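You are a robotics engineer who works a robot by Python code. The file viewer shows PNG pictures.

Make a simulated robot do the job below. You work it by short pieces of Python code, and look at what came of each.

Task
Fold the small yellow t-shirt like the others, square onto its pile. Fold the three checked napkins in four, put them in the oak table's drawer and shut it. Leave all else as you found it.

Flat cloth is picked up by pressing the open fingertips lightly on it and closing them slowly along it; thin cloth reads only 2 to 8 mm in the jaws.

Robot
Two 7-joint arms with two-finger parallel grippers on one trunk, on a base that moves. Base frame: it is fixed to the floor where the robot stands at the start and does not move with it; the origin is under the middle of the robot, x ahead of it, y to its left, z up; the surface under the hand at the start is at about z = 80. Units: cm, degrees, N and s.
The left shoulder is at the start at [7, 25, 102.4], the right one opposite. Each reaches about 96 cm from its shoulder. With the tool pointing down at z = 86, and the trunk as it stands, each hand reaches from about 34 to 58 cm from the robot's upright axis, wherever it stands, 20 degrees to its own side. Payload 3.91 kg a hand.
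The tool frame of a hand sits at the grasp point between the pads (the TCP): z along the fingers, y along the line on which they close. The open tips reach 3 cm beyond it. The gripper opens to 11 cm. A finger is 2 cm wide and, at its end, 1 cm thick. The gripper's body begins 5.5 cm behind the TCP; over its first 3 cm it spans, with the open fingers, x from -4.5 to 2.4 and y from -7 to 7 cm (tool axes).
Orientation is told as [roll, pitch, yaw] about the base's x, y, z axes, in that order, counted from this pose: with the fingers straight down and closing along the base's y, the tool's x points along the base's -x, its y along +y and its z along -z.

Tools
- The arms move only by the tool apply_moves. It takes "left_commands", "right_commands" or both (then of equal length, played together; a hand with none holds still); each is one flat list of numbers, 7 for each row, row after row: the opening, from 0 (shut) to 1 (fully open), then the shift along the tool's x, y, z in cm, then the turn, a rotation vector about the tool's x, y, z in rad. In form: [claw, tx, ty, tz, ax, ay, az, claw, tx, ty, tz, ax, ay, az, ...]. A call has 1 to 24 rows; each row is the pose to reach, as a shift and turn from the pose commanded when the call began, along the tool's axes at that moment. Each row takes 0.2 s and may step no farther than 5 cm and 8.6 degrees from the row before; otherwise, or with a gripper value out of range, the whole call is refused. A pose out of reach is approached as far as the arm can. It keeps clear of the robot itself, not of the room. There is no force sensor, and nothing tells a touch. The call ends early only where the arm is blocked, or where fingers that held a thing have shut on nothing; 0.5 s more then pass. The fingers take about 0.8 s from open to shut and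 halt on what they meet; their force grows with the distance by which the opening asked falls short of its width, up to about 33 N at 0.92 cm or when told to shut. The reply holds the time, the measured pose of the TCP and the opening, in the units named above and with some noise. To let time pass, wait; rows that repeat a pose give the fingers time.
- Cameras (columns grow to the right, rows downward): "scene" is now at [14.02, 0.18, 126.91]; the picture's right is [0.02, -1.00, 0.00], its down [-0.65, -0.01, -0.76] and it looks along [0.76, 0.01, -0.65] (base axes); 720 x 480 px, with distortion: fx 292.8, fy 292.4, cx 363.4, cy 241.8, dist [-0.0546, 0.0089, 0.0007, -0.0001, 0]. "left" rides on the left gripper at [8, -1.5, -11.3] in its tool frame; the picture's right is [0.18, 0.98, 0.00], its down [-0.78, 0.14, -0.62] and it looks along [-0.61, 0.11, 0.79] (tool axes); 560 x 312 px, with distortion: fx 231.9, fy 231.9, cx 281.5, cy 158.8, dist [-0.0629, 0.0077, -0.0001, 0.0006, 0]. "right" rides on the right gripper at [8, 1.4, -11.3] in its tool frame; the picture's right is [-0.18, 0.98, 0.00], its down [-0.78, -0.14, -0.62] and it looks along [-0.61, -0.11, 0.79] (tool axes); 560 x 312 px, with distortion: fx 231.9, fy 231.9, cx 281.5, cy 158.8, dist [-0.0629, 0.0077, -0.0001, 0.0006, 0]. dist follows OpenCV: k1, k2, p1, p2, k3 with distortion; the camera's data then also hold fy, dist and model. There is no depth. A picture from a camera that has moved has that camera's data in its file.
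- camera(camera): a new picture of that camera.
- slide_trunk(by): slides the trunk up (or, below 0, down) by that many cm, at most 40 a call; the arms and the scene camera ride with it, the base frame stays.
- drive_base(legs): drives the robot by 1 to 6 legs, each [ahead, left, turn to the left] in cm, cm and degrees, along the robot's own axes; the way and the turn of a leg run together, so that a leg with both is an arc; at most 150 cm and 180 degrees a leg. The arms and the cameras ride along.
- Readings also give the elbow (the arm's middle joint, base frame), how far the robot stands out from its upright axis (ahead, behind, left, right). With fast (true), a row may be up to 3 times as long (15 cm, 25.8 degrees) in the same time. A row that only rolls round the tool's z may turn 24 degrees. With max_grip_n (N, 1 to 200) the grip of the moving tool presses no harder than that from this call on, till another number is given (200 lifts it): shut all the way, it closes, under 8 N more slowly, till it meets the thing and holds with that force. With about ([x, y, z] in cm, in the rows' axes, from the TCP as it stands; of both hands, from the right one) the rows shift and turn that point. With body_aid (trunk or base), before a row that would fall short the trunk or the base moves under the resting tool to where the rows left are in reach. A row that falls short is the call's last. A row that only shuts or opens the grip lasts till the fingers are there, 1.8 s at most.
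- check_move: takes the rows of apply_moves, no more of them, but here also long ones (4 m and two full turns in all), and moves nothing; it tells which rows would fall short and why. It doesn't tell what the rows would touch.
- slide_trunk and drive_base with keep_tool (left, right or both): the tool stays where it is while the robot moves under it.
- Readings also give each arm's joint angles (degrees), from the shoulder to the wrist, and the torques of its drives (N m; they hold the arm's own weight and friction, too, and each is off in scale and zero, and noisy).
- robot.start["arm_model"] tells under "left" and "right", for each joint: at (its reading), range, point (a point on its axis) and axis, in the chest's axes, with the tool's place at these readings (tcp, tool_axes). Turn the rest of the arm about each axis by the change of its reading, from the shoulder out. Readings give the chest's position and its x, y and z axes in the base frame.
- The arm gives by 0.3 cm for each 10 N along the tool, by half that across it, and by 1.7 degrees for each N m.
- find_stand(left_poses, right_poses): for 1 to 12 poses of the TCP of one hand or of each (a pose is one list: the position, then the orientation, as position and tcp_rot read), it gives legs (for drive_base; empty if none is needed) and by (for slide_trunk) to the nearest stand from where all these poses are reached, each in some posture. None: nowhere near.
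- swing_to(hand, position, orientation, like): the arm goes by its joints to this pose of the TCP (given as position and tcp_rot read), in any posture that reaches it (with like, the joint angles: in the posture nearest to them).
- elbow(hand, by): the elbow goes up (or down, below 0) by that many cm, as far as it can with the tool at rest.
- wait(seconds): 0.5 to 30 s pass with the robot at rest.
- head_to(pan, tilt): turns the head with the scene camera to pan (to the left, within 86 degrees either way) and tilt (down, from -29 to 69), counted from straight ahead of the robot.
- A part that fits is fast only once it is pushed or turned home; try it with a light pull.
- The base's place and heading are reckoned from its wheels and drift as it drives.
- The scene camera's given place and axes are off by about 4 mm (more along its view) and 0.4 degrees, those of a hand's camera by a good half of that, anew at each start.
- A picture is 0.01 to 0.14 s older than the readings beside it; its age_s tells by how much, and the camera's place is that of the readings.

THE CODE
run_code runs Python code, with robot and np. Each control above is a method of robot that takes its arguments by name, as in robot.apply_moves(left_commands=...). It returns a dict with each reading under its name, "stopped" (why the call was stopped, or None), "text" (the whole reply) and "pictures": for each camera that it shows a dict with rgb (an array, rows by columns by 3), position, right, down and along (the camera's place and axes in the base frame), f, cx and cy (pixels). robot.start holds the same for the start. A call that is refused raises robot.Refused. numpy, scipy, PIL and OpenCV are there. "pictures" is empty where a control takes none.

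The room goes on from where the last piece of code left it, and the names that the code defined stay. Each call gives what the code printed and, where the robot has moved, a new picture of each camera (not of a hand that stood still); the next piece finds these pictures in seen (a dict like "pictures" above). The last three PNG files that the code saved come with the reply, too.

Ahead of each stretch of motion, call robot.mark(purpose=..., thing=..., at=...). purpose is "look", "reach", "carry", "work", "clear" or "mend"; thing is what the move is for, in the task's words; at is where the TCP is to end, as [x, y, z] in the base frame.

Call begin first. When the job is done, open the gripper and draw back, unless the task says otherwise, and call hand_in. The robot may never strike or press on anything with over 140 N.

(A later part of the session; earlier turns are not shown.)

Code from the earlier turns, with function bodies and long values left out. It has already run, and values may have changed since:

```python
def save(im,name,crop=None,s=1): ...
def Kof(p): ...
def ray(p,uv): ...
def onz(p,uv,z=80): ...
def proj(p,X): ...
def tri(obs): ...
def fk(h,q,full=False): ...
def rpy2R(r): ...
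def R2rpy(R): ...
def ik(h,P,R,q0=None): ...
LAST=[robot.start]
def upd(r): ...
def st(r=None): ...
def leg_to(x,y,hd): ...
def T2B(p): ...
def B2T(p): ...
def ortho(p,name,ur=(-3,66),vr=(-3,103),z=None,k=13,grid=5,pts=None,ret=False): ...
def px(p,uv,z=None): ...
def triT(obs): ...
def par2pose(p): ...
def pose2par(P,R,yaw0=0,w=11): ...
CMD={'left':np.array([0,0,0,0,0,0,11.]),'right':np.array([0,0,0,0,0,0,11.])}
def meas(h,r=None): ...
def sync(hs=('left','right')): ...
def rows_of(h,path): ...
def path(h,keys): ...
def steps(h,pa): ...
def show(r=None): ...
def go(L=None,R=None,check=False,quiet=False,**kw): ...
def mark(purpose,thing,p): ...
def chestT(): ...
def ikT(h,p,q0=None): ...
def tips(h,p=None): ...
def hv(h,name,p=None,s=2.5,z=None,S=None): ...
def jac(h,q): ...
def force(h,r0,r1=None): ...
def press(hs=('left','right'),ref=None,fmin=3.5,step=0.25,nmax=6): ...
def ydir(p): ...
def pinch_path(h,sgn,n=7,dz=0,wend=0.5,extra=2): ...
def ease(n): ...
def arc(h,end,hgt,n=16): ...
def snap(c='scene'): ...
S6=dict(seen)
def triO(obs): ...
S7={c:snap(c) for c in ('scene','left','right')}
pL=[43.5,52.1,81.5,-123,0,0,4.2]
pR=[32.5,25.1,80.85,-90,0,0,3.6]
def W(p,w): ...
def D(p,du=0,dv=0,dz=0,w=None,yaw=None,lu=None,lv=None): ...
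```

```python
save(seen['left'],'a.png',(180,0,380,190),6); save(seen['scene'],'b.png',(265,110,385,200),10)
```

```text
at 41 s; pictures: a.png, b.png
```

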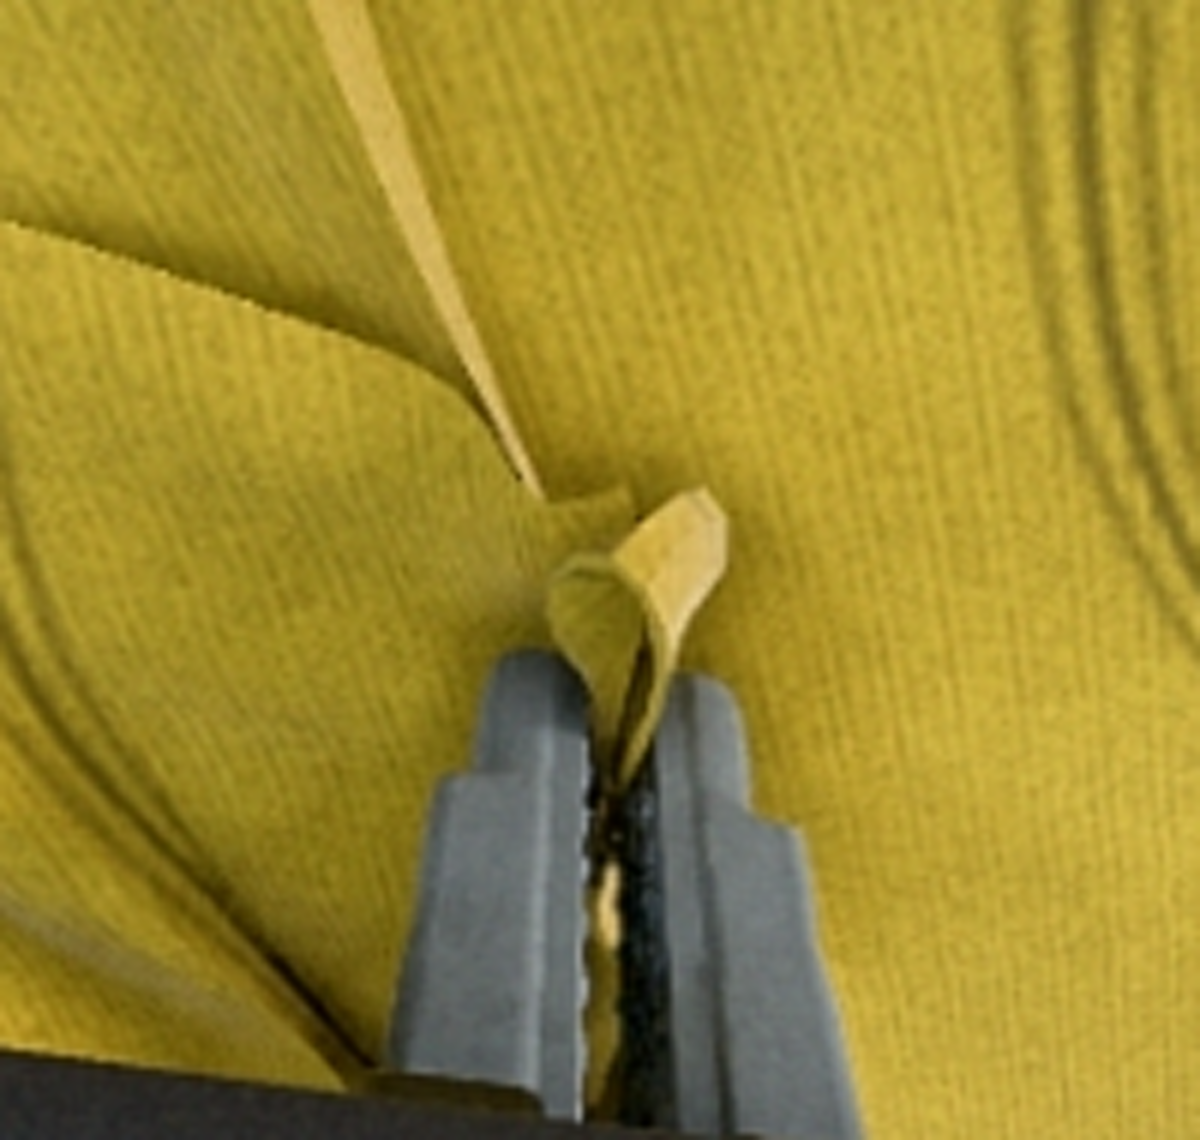

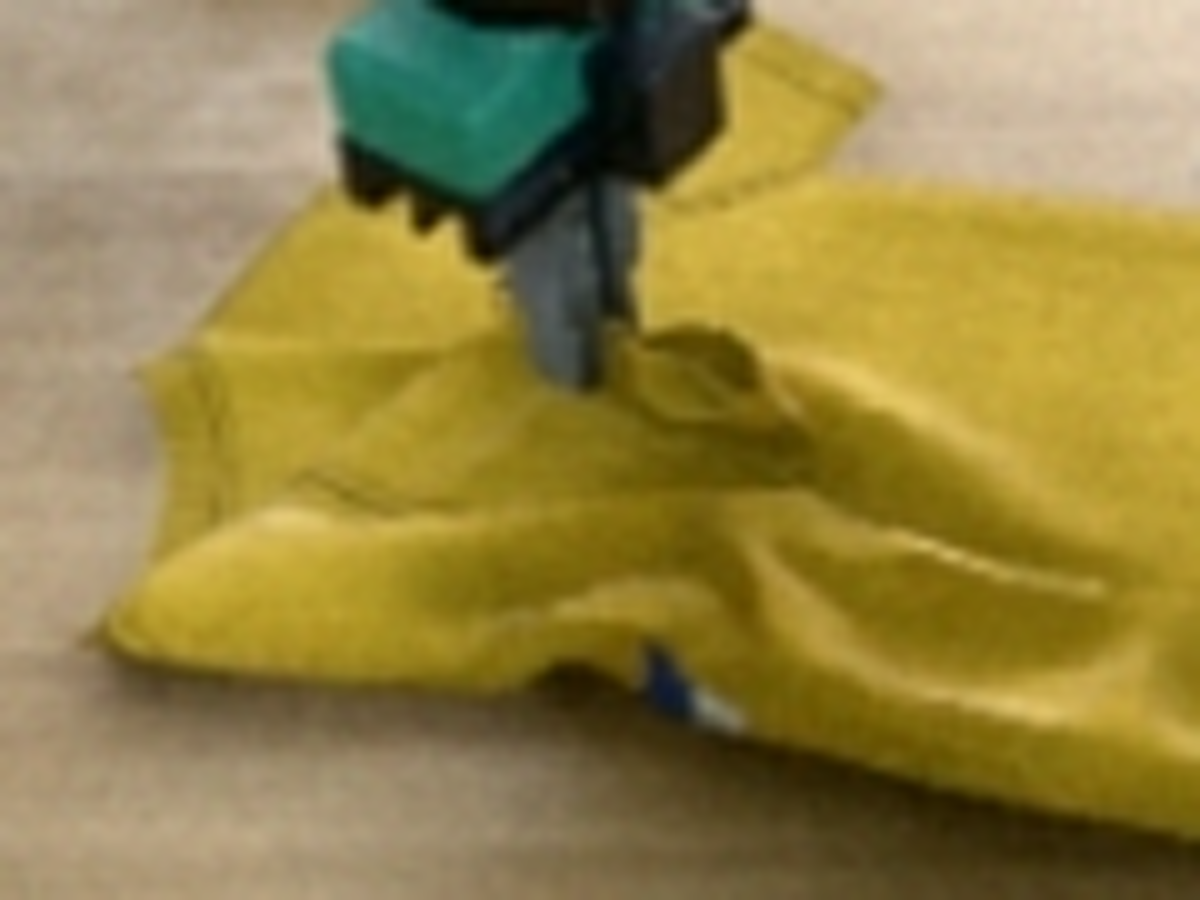

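```python
mark('mend','small yellow t-shirt',D(CMD['left'],-2.5,0.8,4))
r=go([(5,D(CMD['left'],-2.5,0.8,4,yaw=-115))],[(5,D(CMD['right'],-1.5,0,2.5))])
s=snap(); save(s,'b.png',(255,100,445,210),7)
```

```text
stopped: None t 42.7
l meas [  41.2    52.54   85.38 -115.22    0.18    0.14    0.54] cmd [  41.3   52.7   85.5 -115.     0.     0.     0. ] 
   q [84.1, 19.9, -99.9, 66.2, 88.9, -77.5, -68.2] tq [30.78, -1.26, 9.98, -0.43, -0.02, 0.23, 0.06]
r meas [ 30.95  24.85  83.21 -90.22   0.     0.2    0.22] cmd [ 31.    25.1   83.35 -90.     0.     0.     0.  ] 
   q [84.3, 33.0, -104.9, 91.3, -95.2, 71.2, -30.0] tq [34.11, 1.22, 11.54, 1.61, -0.02, -0.02, 0.2]
at 43 s; pictures: scene, right, left, b.png
```

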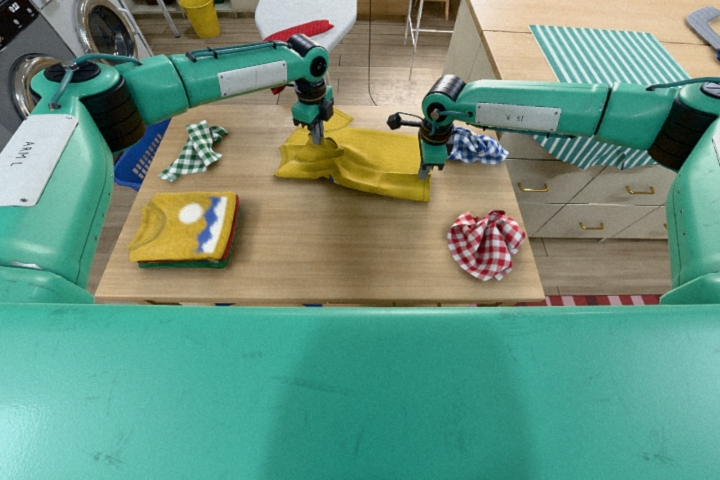

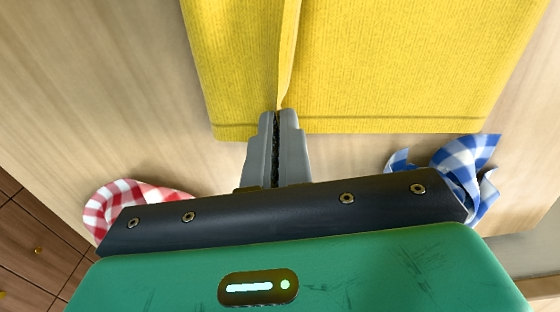

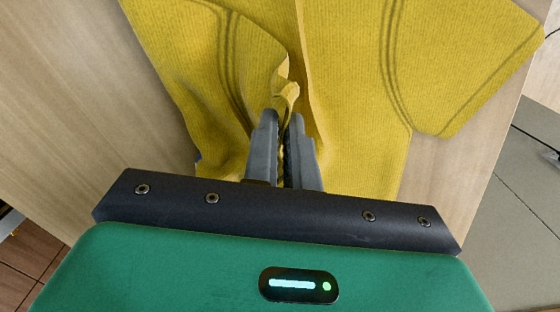

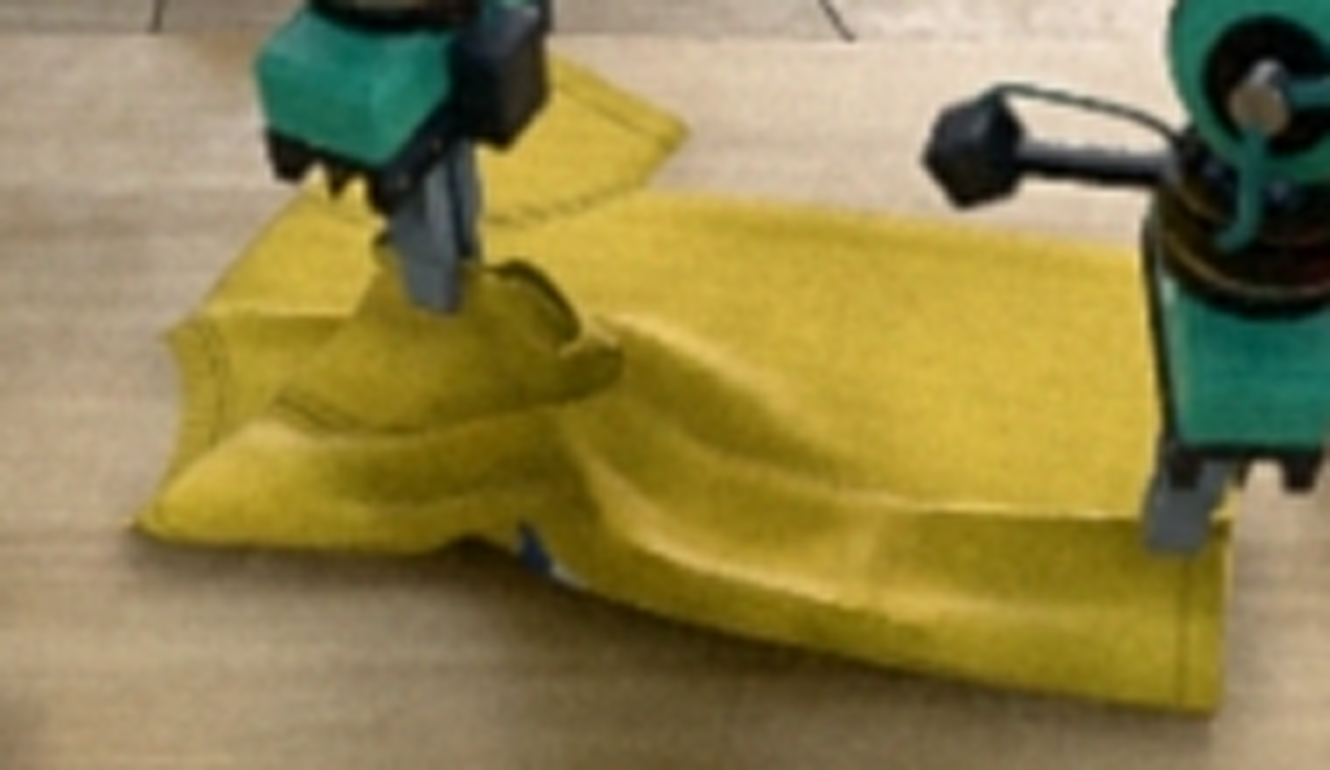

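```python
eL=[1.5,55.4,82.3,-58.5,0,0,0]; eR=[9.1,24.5,82.0,-90,0,0,0]
kL=[(5,[33,54,96,-100,0,0,0]),(10,[20,55.2,99,-78,0,0,0]),(15,[9,55.4,90,-62,0,0,0]),(20,eL)]
kR=[(5,[28.5,24.7,89.5,-90,0,0,0]),(10,[22,24.5,92.5,-90,0,0,0]),(15,[15,24.5,86.5,-90,0,0,0]),(20,eR)]
go(kL,kR,check=True)
mark('mend','small yellow t-shirt',eL)
r=go(kL,kR)
s=snap(); ortho(s,'a.png',ur=(-3,60),vr=(15,75),k=18,z=80.6)
```

```text
{'left': array([3.5, 4.8]), 'right': array([2.1, 0. ])} every row is in reach
stopped: None t 47.2
l meas [  1.44  55.25  82.27 -58.42   0.02  -0.22   0.38] cmd [  1.5  55.4  82.3 -58.5   0.    0.    0. ] 
   q [76.8, 41.7, -110.9, 138.6, 60.8, -80.1, 43.2] tq [17.52, -0.66, 6.89, 3.69, 0.09, 0.21, 0.23]
r meas [  9.03  24.27  81.92 -90.22   0.     0.2    0.22] cmd [  9.1  24.5  82.  -90.    0.    0.    0. ] 
   q [81.8, 43.8, -112.3, 128.3, -113.0, 71.4, -0.4] tq [24.44, 0.8, 8.13, 3.73, 0.04, -0.09, 0.25]
at 47 s; pictures: scene, right, left, a.png
```

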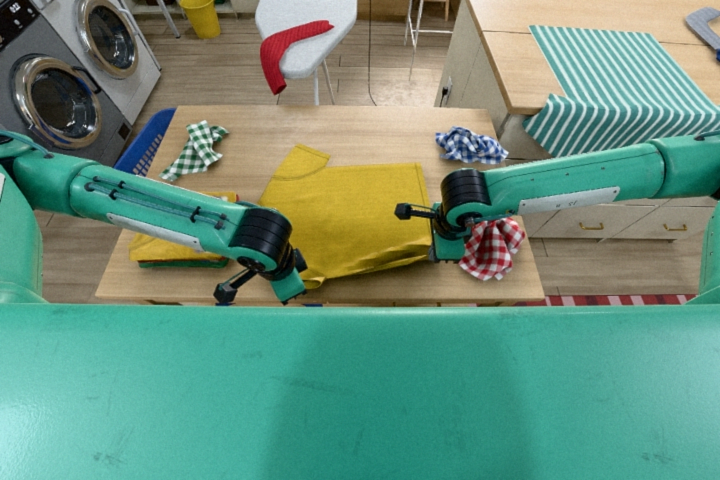

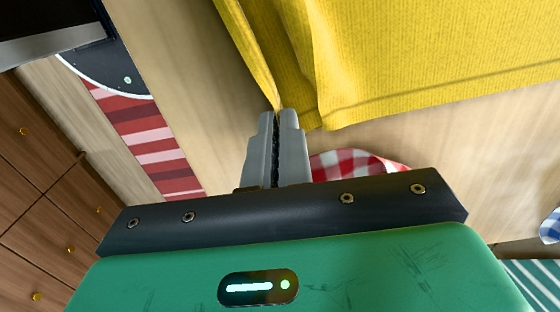

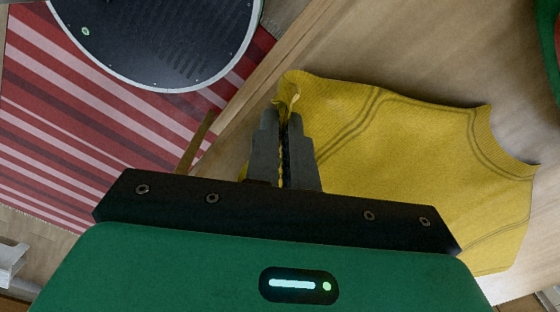

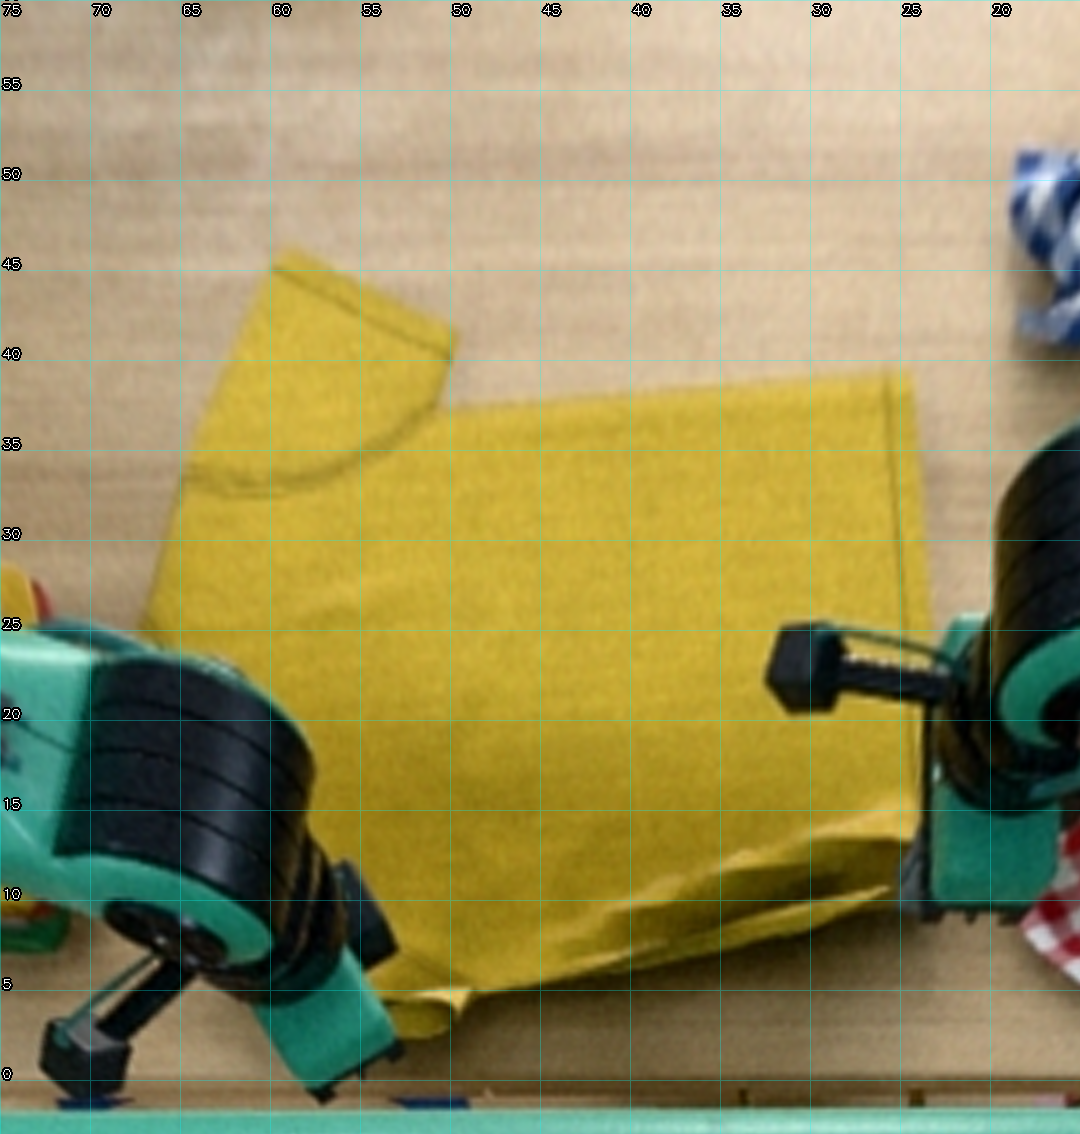

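```python
mark('mend','small yellow t-shirt',[4.6,24.3,81.6,-90,0,0,0])
go([(5,[1.5,55.4,82.3,-58.5,0,0,0])],[(5,[4.6,24.3,81.6,-90,-10,0,0])],quiet=True)
s=snap(); ortho(s,'a.png',ur=(-3,50),vr=(15,75),k=16,z=80.6)
eL=[20.0,55.6,82.3,-115,42,-14,0]; eR=[16.8,24.5,81.9,-90,46,0,0]
aL=arc('left',eL,8.0,16); aR=arc('right',eR,4.6,16)
go(aL,aR,check=True)
```

```text
{'left': array([2.6, 6. ]), 'right': array([1.8, 4.7])} every row is in reach
at 50 s; pictures: scene, right, a.png
```

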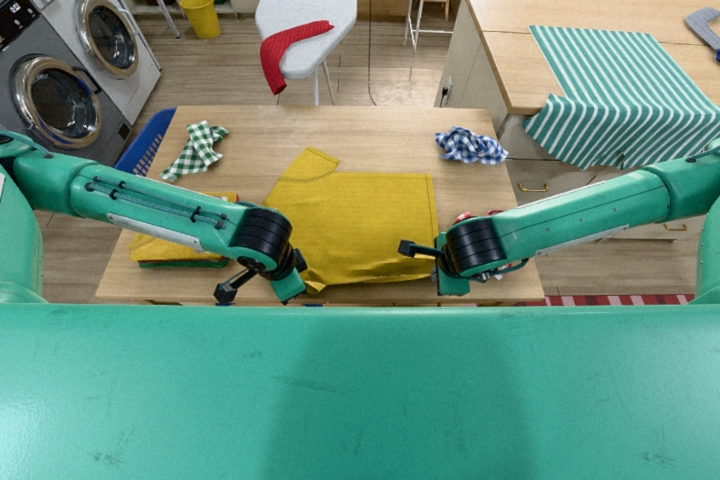

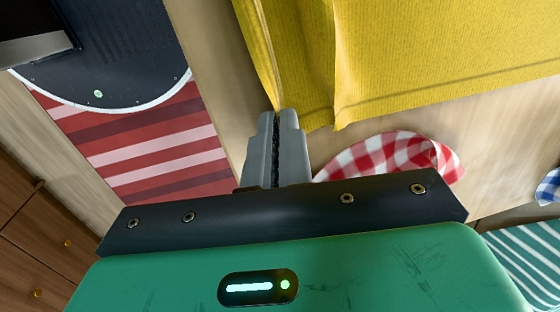

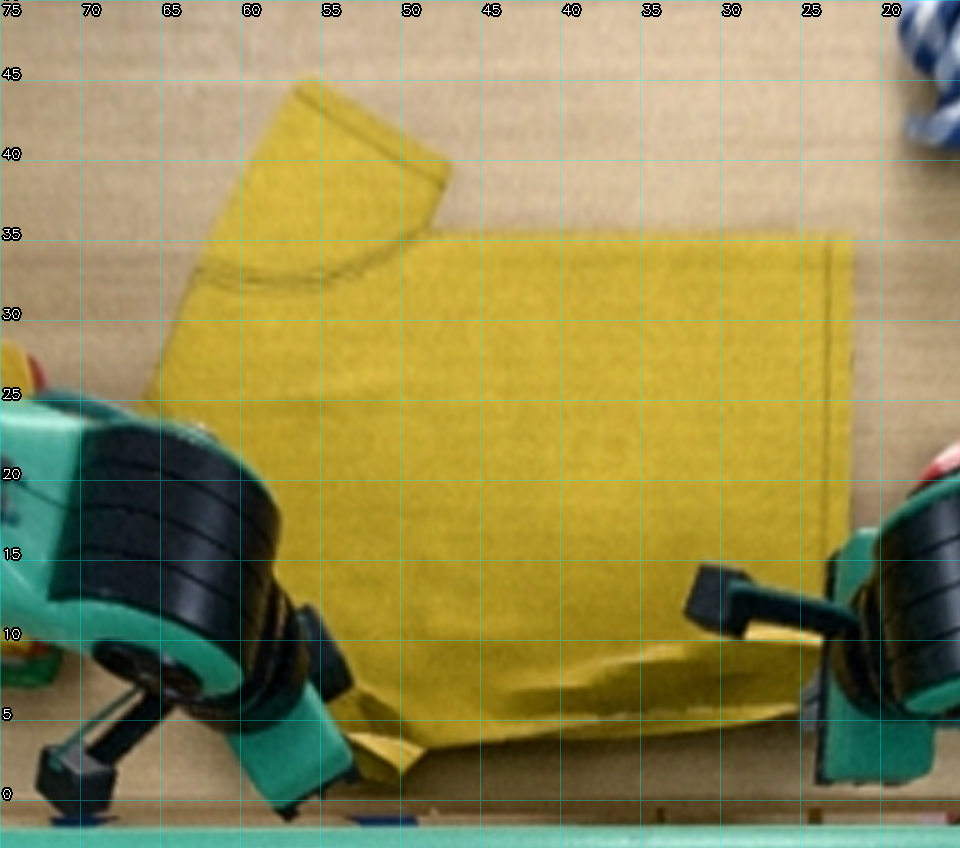

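```python
eL=[18.5,55.2,82.4,-115,42,-14,0]; eR=[14.8,23.9,81.9,-90,46,0,0]
aL=arc('left',eL,7.5,16); aR=arc('right',eR,4.2,16)
mark('work','small yellow t-shirt',eL)
r=go(aL,aR)
s=snap(); ortho(s,'a.png',ur=(-3,50),vr=(15,75),k=20,z=80.8)
```

```text
stopped: None t 54.0
l meas [  18.39   55.04   82.4  -114.63   42.04  -14.16    0.38] cmd [  18.5   55.2   82.4 -115.    42.   -14.     0. ] 
   q [78.2, 22.0, -105.5, 78.8, 110.1, -103.8, -56.5] tq [27.26, -0.73, 9.3, 0.92, 0.54, -0.28, -0.06]
r meas [ 14.72  23.68  81.77 -90.06  45.9    0.06   0.22] cmd [ 14.8  23.9  81.9 -90.   46.    0.    0. ] 
   q [76.6, 31.9, -105.9, 86.1, -62.7, 93.5, -39.3] tq [32.71, 3.24, 10.03, 2.33, 0.53, 0.56, 0.31]
at 54 s; pictures: scene, right, left, a.png
```

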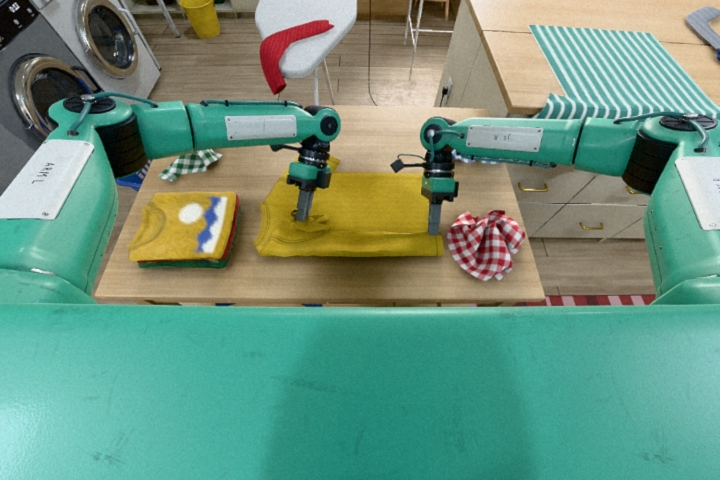

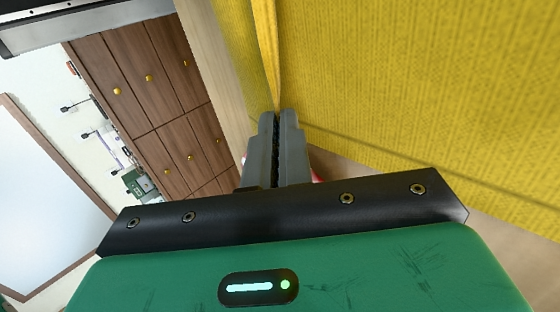

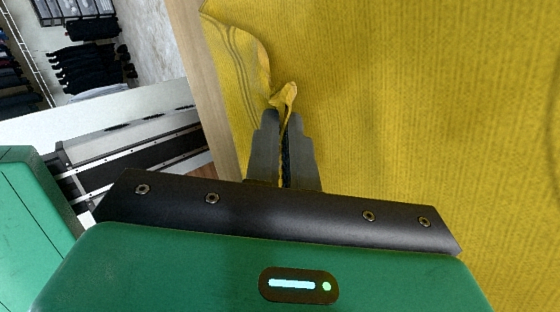

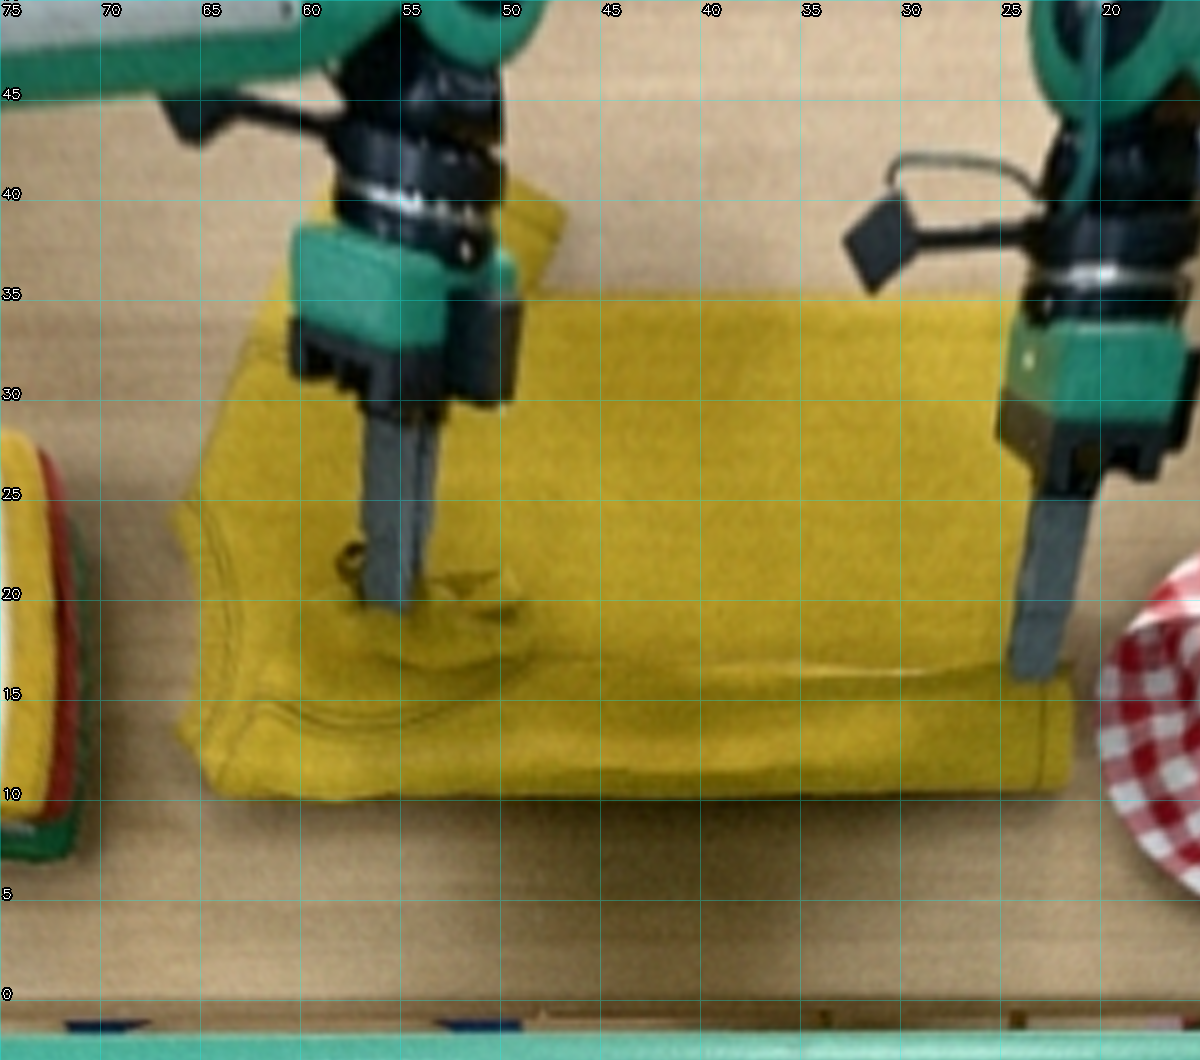

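```python
pL=[41.7,52.6,82.6,-123,0,0,3.2]; pR=[33.6,23.2,82.4,-90,0,0,3.2]
mark('clear','small yellow t-shirt',pL)
kL=[(3,[20.3,54.8,82.2,-115,42,-14,0]),(4,[20.3,54.8,82.2,-115,42,-14,0]),(6,[20.0,54.9,82.9,-115,42,-14,2.2]),(7,[20.1,54.9,83,-115,42,-14,2.4]),(10,[24.5,53.6,85.5,-116,38,-12,2.6]),(14,[34,53,87.5,-120,16,-5,3.2]),(20,pL)]
kR=[(3,[15.1,23.9,81.7,-90,47,0,0]),(4,[15.1,23.9,81.7,-90,47,0,0]),(6,[14.8,23.9,82.4,-90,47,0,2.0]),(7,[14.9,23.9,82.5,-90,47,0,2.2]),(10,[18.7,23.8,84.6,-90,42,0,2.6]),(14,[27,23.4,86.5,-90,18,0,3.2]),(20,pR)]
go(kL,kR,check=True)
r=go(kL,kR)
S8={c:snap(c) for c in ('scene','left','right')}
hv('left','a.png',S=S8);hv('right','b.png',z=80.1,S=S8); ortho(S8['scene'],'c.png',ur=(-3,50),vr=(15,75),k=20,z=80.8)
```

```text
{'left': array([2.5, 7.1]), 'right': array([2.2, 7.2])} every row is in reach
stopped: None t 58.6
l meas [  41.64   52.4    82.5  -122.92    0.17   -0.11    3.26] cmd [  41.7   52.6   82.6 -123.     0.     0.     3.2] 
   q [82.0, 18.3, -100.8, 63.0, 88.2, -75.5, -77.2] tq [31.75, -0.6, 9.11, -0.25, -0.2, 0.4, 0.18]
r meas [ 33.54  22.89  82.3  -90.02   0.1   -0.     3.17] cmd [ 33.6  23.2  82.4 -90.    0.    0.    3.2] 
   q [85.1, 32.4, -107.2, 85.6, -92.2, 69.0, -35.7] tq [35.57, 2.19, 11.18, 1.65, 0.0, -0.1, 0.32]
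at 59 s; pictures: scene, right, left, a.png, b.png, c.png
```

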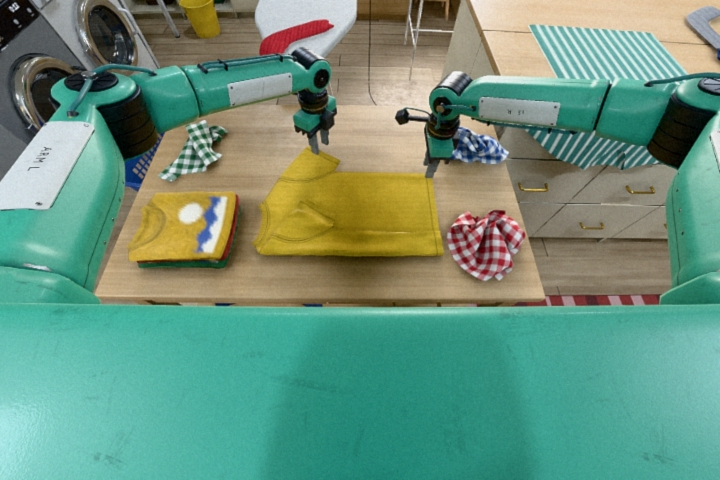

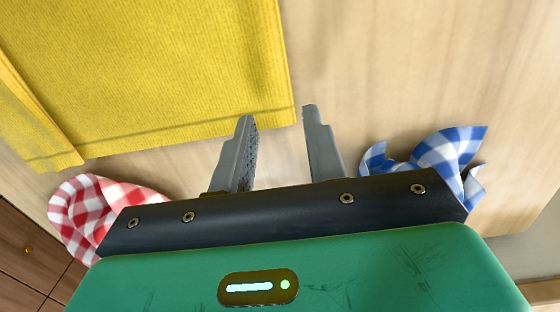

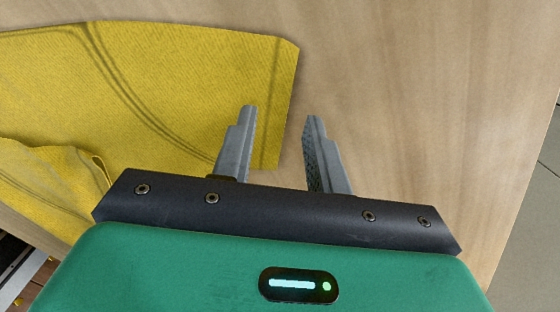

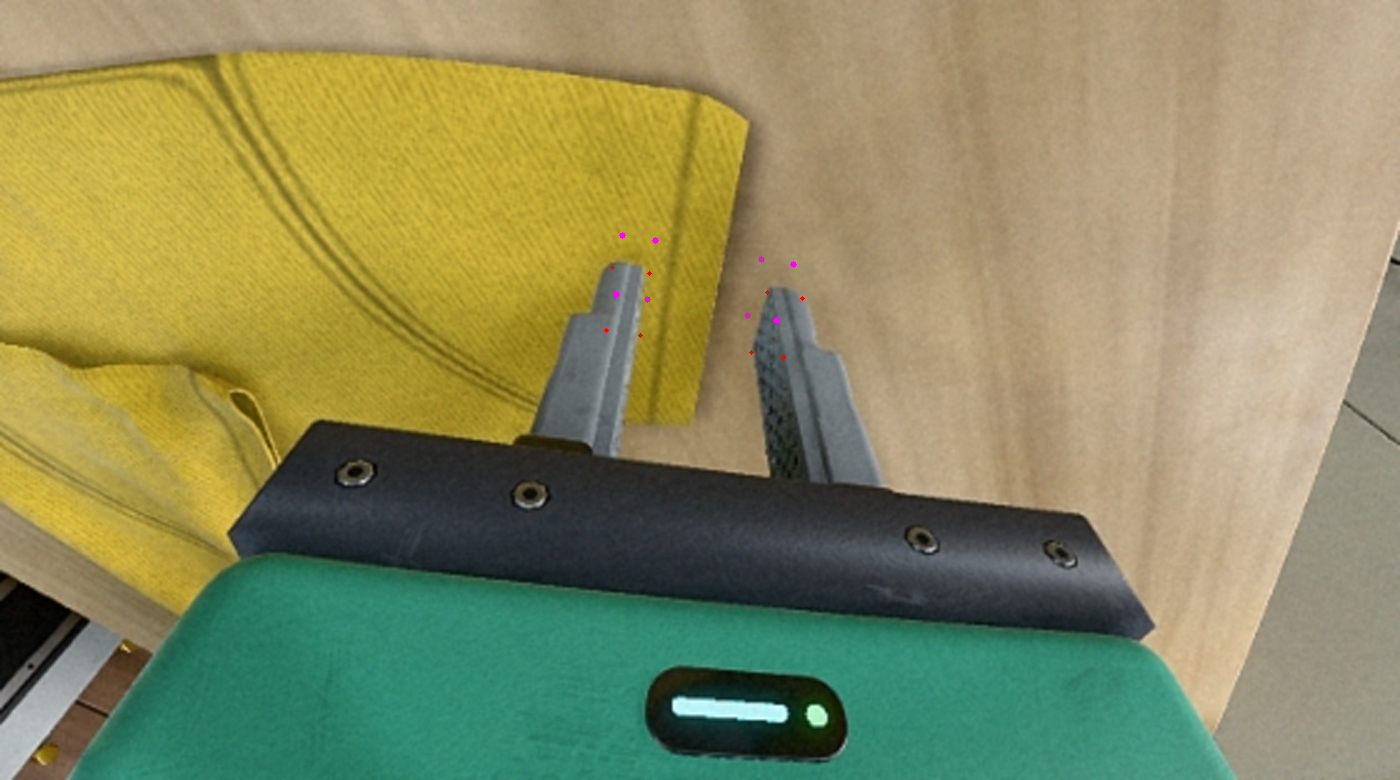

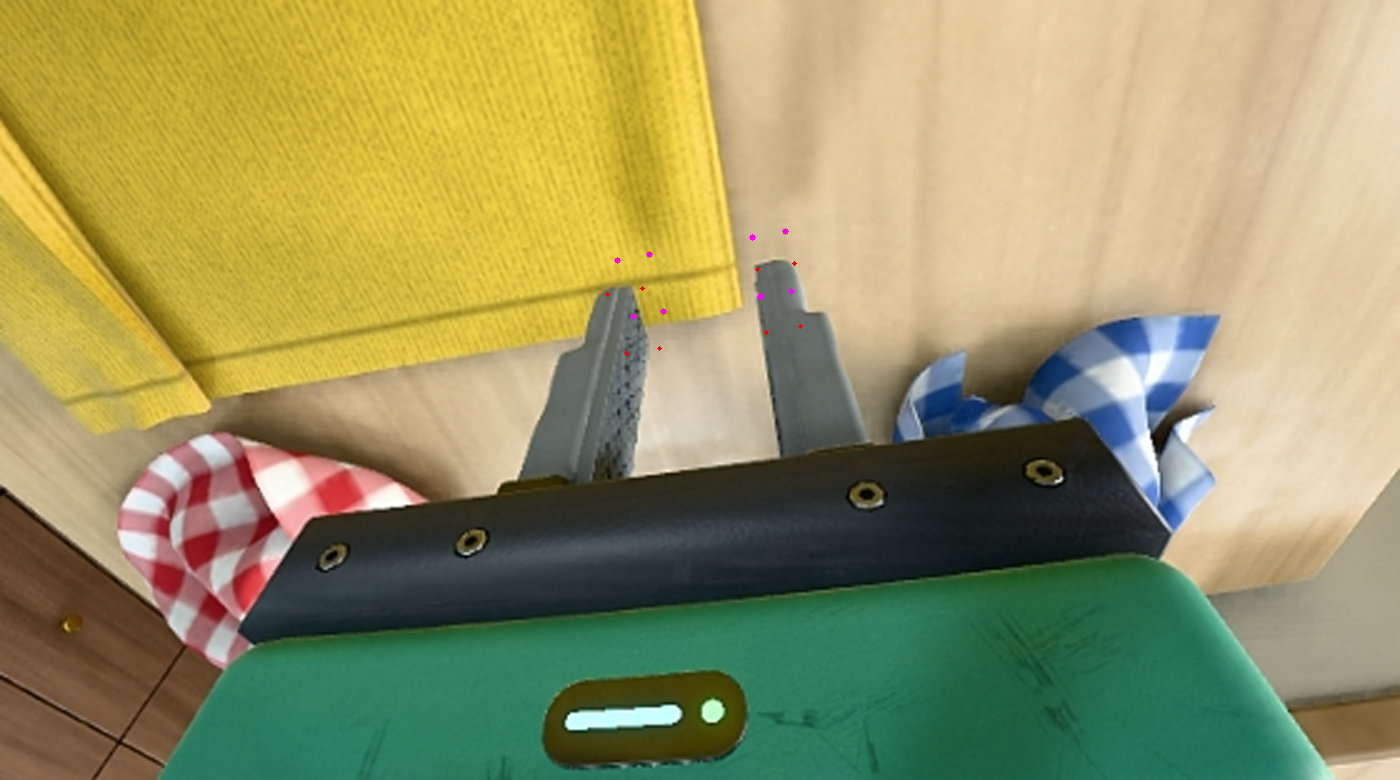

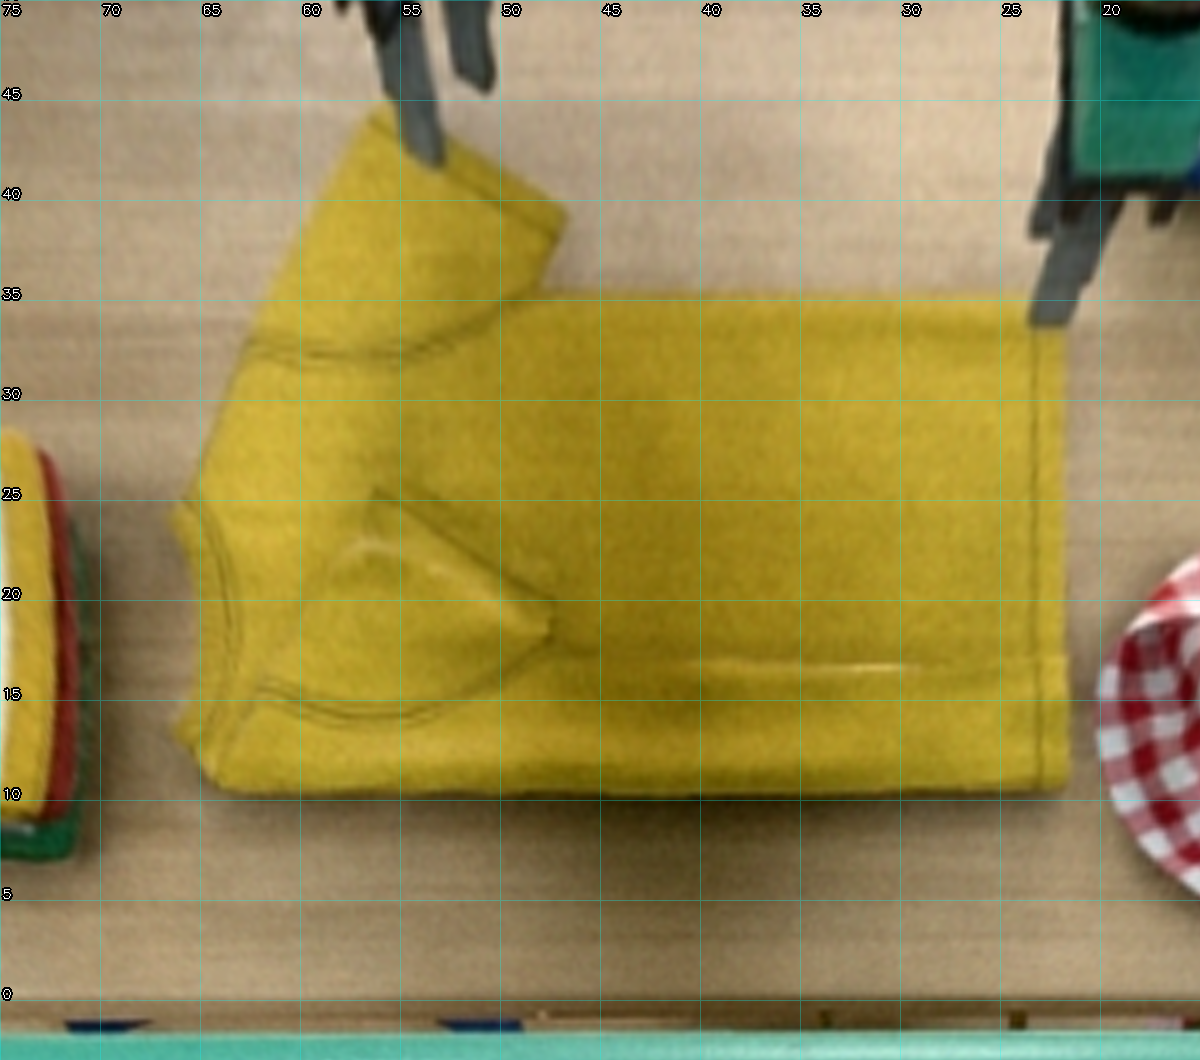

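```python
ref=LAST[0]
pL=[41.3,52.9,80.3,-123,0,0,3.2]; pR=[33.6,23.6,80.05,-90,0,0,3.2]
mark('reach','small yellow t-shirt',pL)
go([(4,pL)],[(4,pR)],quiet=True)
todo=[h for h in ('left','right') if force(h,ref)[2]<3]
print(force('left',ref),force('right',ref),meas('left')[2],meas('right')[2])
if todo: press(todo,ref=ref,step=0.2,nmax=4,fmin=3)
mark('work','small yellow t-shirt',CMD['left'])
r=go(pinch_path('left',-1,6),pinch_path('right',-1,6))
```

```text
[0.19 0.31 5.49] [-1.78 -1.42  4.32] 80.41001827702662 80.03002284625893
stopped: None t 61.9
l meas [  40.15   53.44   80.42 -123.12    0.14    0.03    0.32] cmd [  40.17   53.64   80.3  -123.      0.      0.     -0.  ] 
   q [80.3, 20.6, -101.0, 66.3, 86.4, -73.9, -76.0] tq [27.31, -0.77, 7.77, -0.09, -0.22, 0.16, 0.15]
r meas [ 32.25  23.36  80.   -90.02  -0.4   -0.3    0.38] cmd [ 32.25  23.6   80.05 -90.     0.     0.    -0.  ] 
   q [83.2, 32.5, -108.0, 87.1, -94.7, 66.7, -33.6] tq [31.98, 2.18, 9.87, 1.15, -0.04, 0.04, 0.25]
at 62 s; pictures: scene, right, left
```

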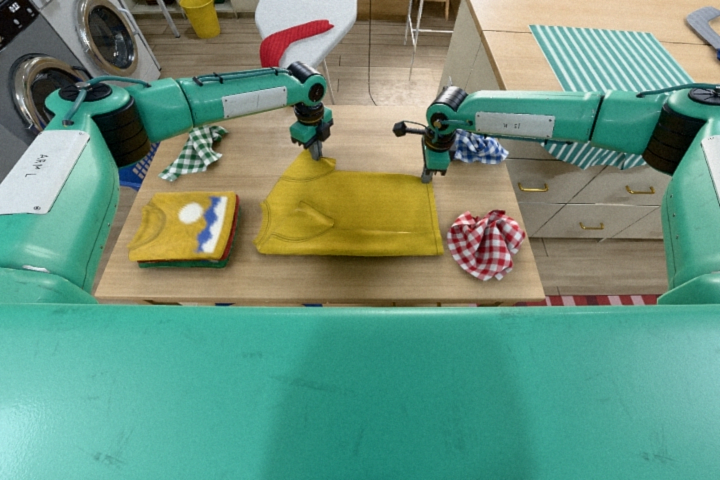

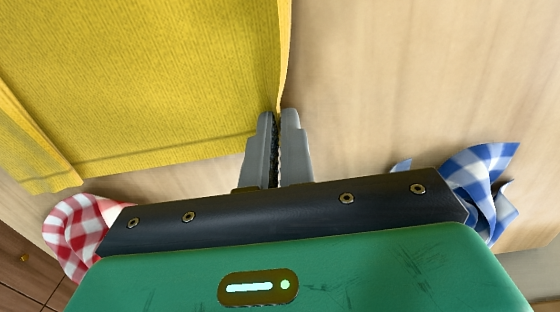

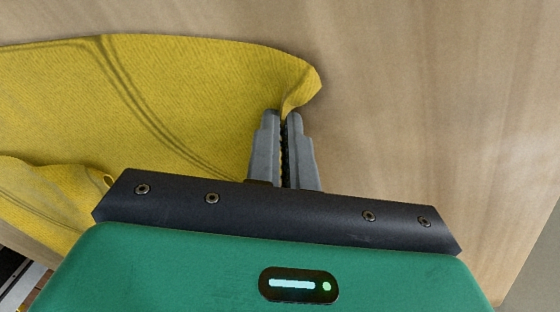

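```python
eL=[17.8,53.6,83.2,-65,-42,-14,0]; eR=[22.4,23.5,82.0,-90,-46,0,0]
aL=arc('left',eL,8.8,17); aR=arc('right',eR,4.0,17)
go(aL,aR,check=True)
mark('work','small yellow t-shirt',eL)
r=go(aL,aR)
s=snap(); ortho(s,'a.png',ur=(-3,50),vr=(15,75),k=20,z=80.8)
```

```text
{'left': array([2.9, 5.8]), 'right': array([1.4, 3.6])} every row is in reach
stopped: None t 66.5
l meas [ 17.74  53.53  83.14 -65.27 -42.06 -14.13   0.29] cmd [ 17.8  53.6  83.2 -65.  -42.  -14.    0. ] 
   q [73.7, 28.7, -114.1, 127.2, 22.2, -102.2, 41.2] tq [20.3, -0.34, 7.65, 3.85, -0.84, -0.04, 0.0]
r meas [ 22.29  23.35  81.85 -90.54 -45.5    0.65   0.35] cmd [ 22.4  23.5  82.  -90.  -46.    0.    0. ] 
   q [99.2, 23.9, -147.9, 125.8, -166.4, 70.1, 49.1] tq [27.53, -0.64, 6.86, 2.1, -12.15, 0.78, 0.35]
at 67 s; pictures: scene, right, left, a.png
```

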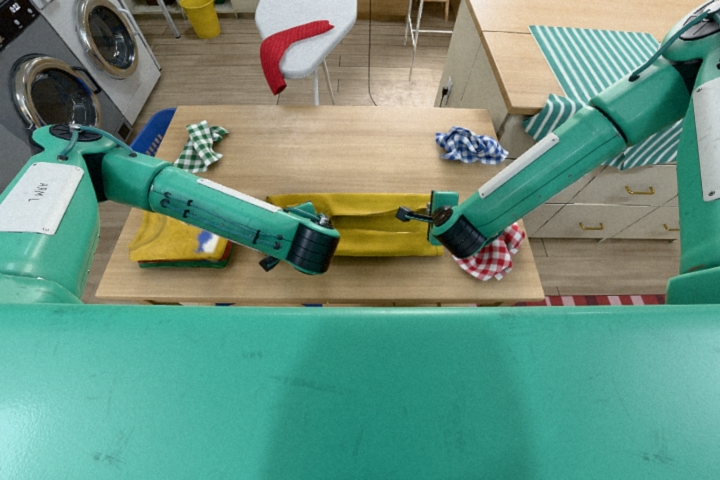

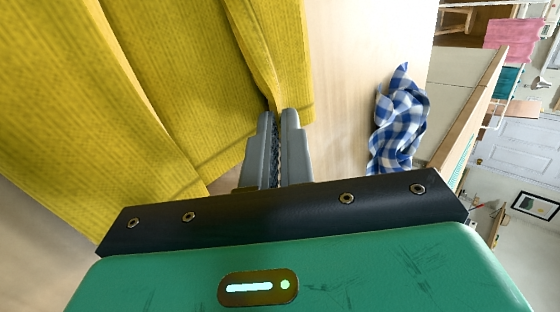

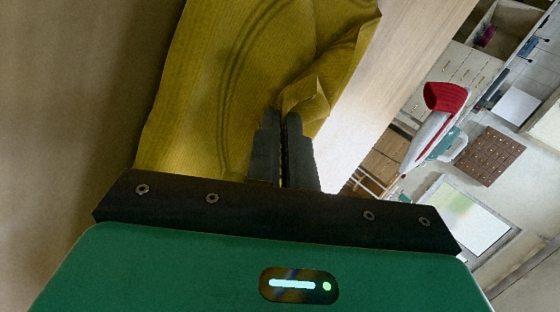

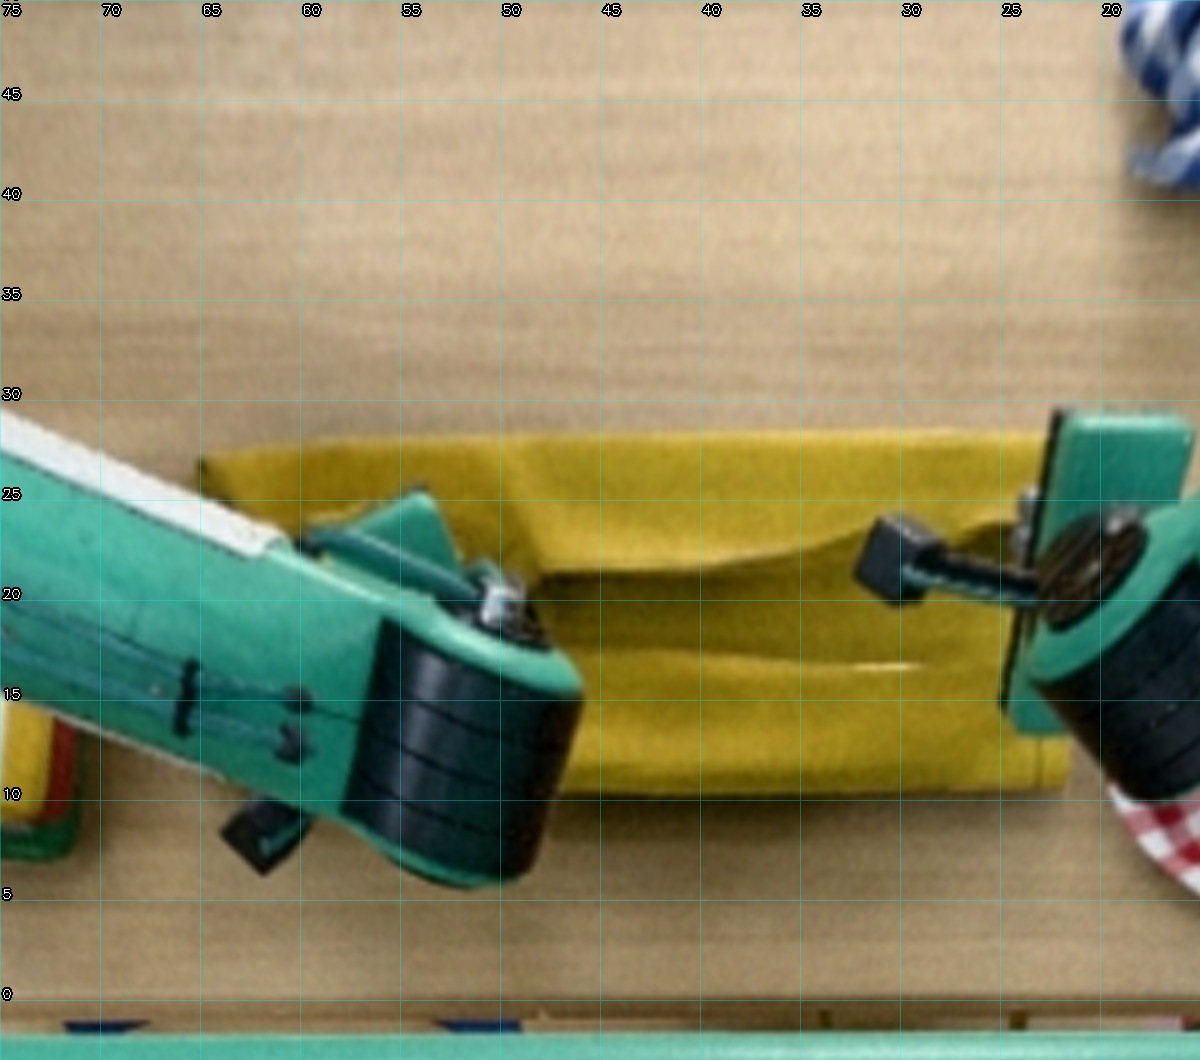

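```python
kL=[(2,[17.3,53.5,83.0,-65,-42,-14,0]),(4,[17.6,53.6,83.7,-65,-42,-14,2.2]),(5,[17.5,53.6,83.8,-65,-42,-14,2.4]),(8,[13.4,52.3,86.5,-62,-38,-12,2.6]),(15,[6,52,96,-25,-8,0,3.4])]
kR=[(2,[22.0,23.5,81.8,-90,-44,0,0]),(4,[22.3,23.5,82.5,-90,-43,0,2.0]),(5,[22.2,23.5,82.6,-90,-43,0,2.2]),(8,[18.8,23.5,85.0,-90,-36,0,2.6]),(15,[22,19,94,-135,0,0,3.4])]
go(kL,kR,check=True)
mark('clear','small yellow t-shirt',kL[-1][1])
r=go(kL,kR)
S9={c:snap(c) for c in ('scene','left','right')}
ortho(S9['scene'],'a.png',ur=(-3,40),vr=(15,75),k=20,z=81);ortho(S9['left'],'b.png',ur=(-3,40),vr=(15,75),k=20,z=81);ortho(S9['right'],'c.png',ur=(-3,40),vr=(15,75),k=20,z=81)
```

```text
{'left': array([ 2.3, 10. ]), 'right': array([ 2.3, 11.8])} every row is in reach
stopped: None t 70.7
l meas [  5.86  51.76  95.97 -24.99  -8.18  -0.03   3.33] cmd [  6.   52.   96.  -25.   -8.    0.    3.4] 
   q [74.0, 35.7, -80.1, 141.2, 74.1, -103.2, 76.9] tq [17.34, -0.07, 8.26, 0.8, -0.27, 0.43, -0.01]
r meas [  21.9    18.71   93.82 -134.72    0.14   -0.14    3.42] cmd [  22.    19.    94.  -135.     0.     0.     3.4] 
   q [101.8, 47.9, -112.8, 114.2, -87.9, 72.9, 19.1] tq [27.97, -1.11, 11.36, 0.34, 0.0, -0.04, 0.13]
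at 71 s; pictures: scene, right, left, a.png, b.png, c.png
```

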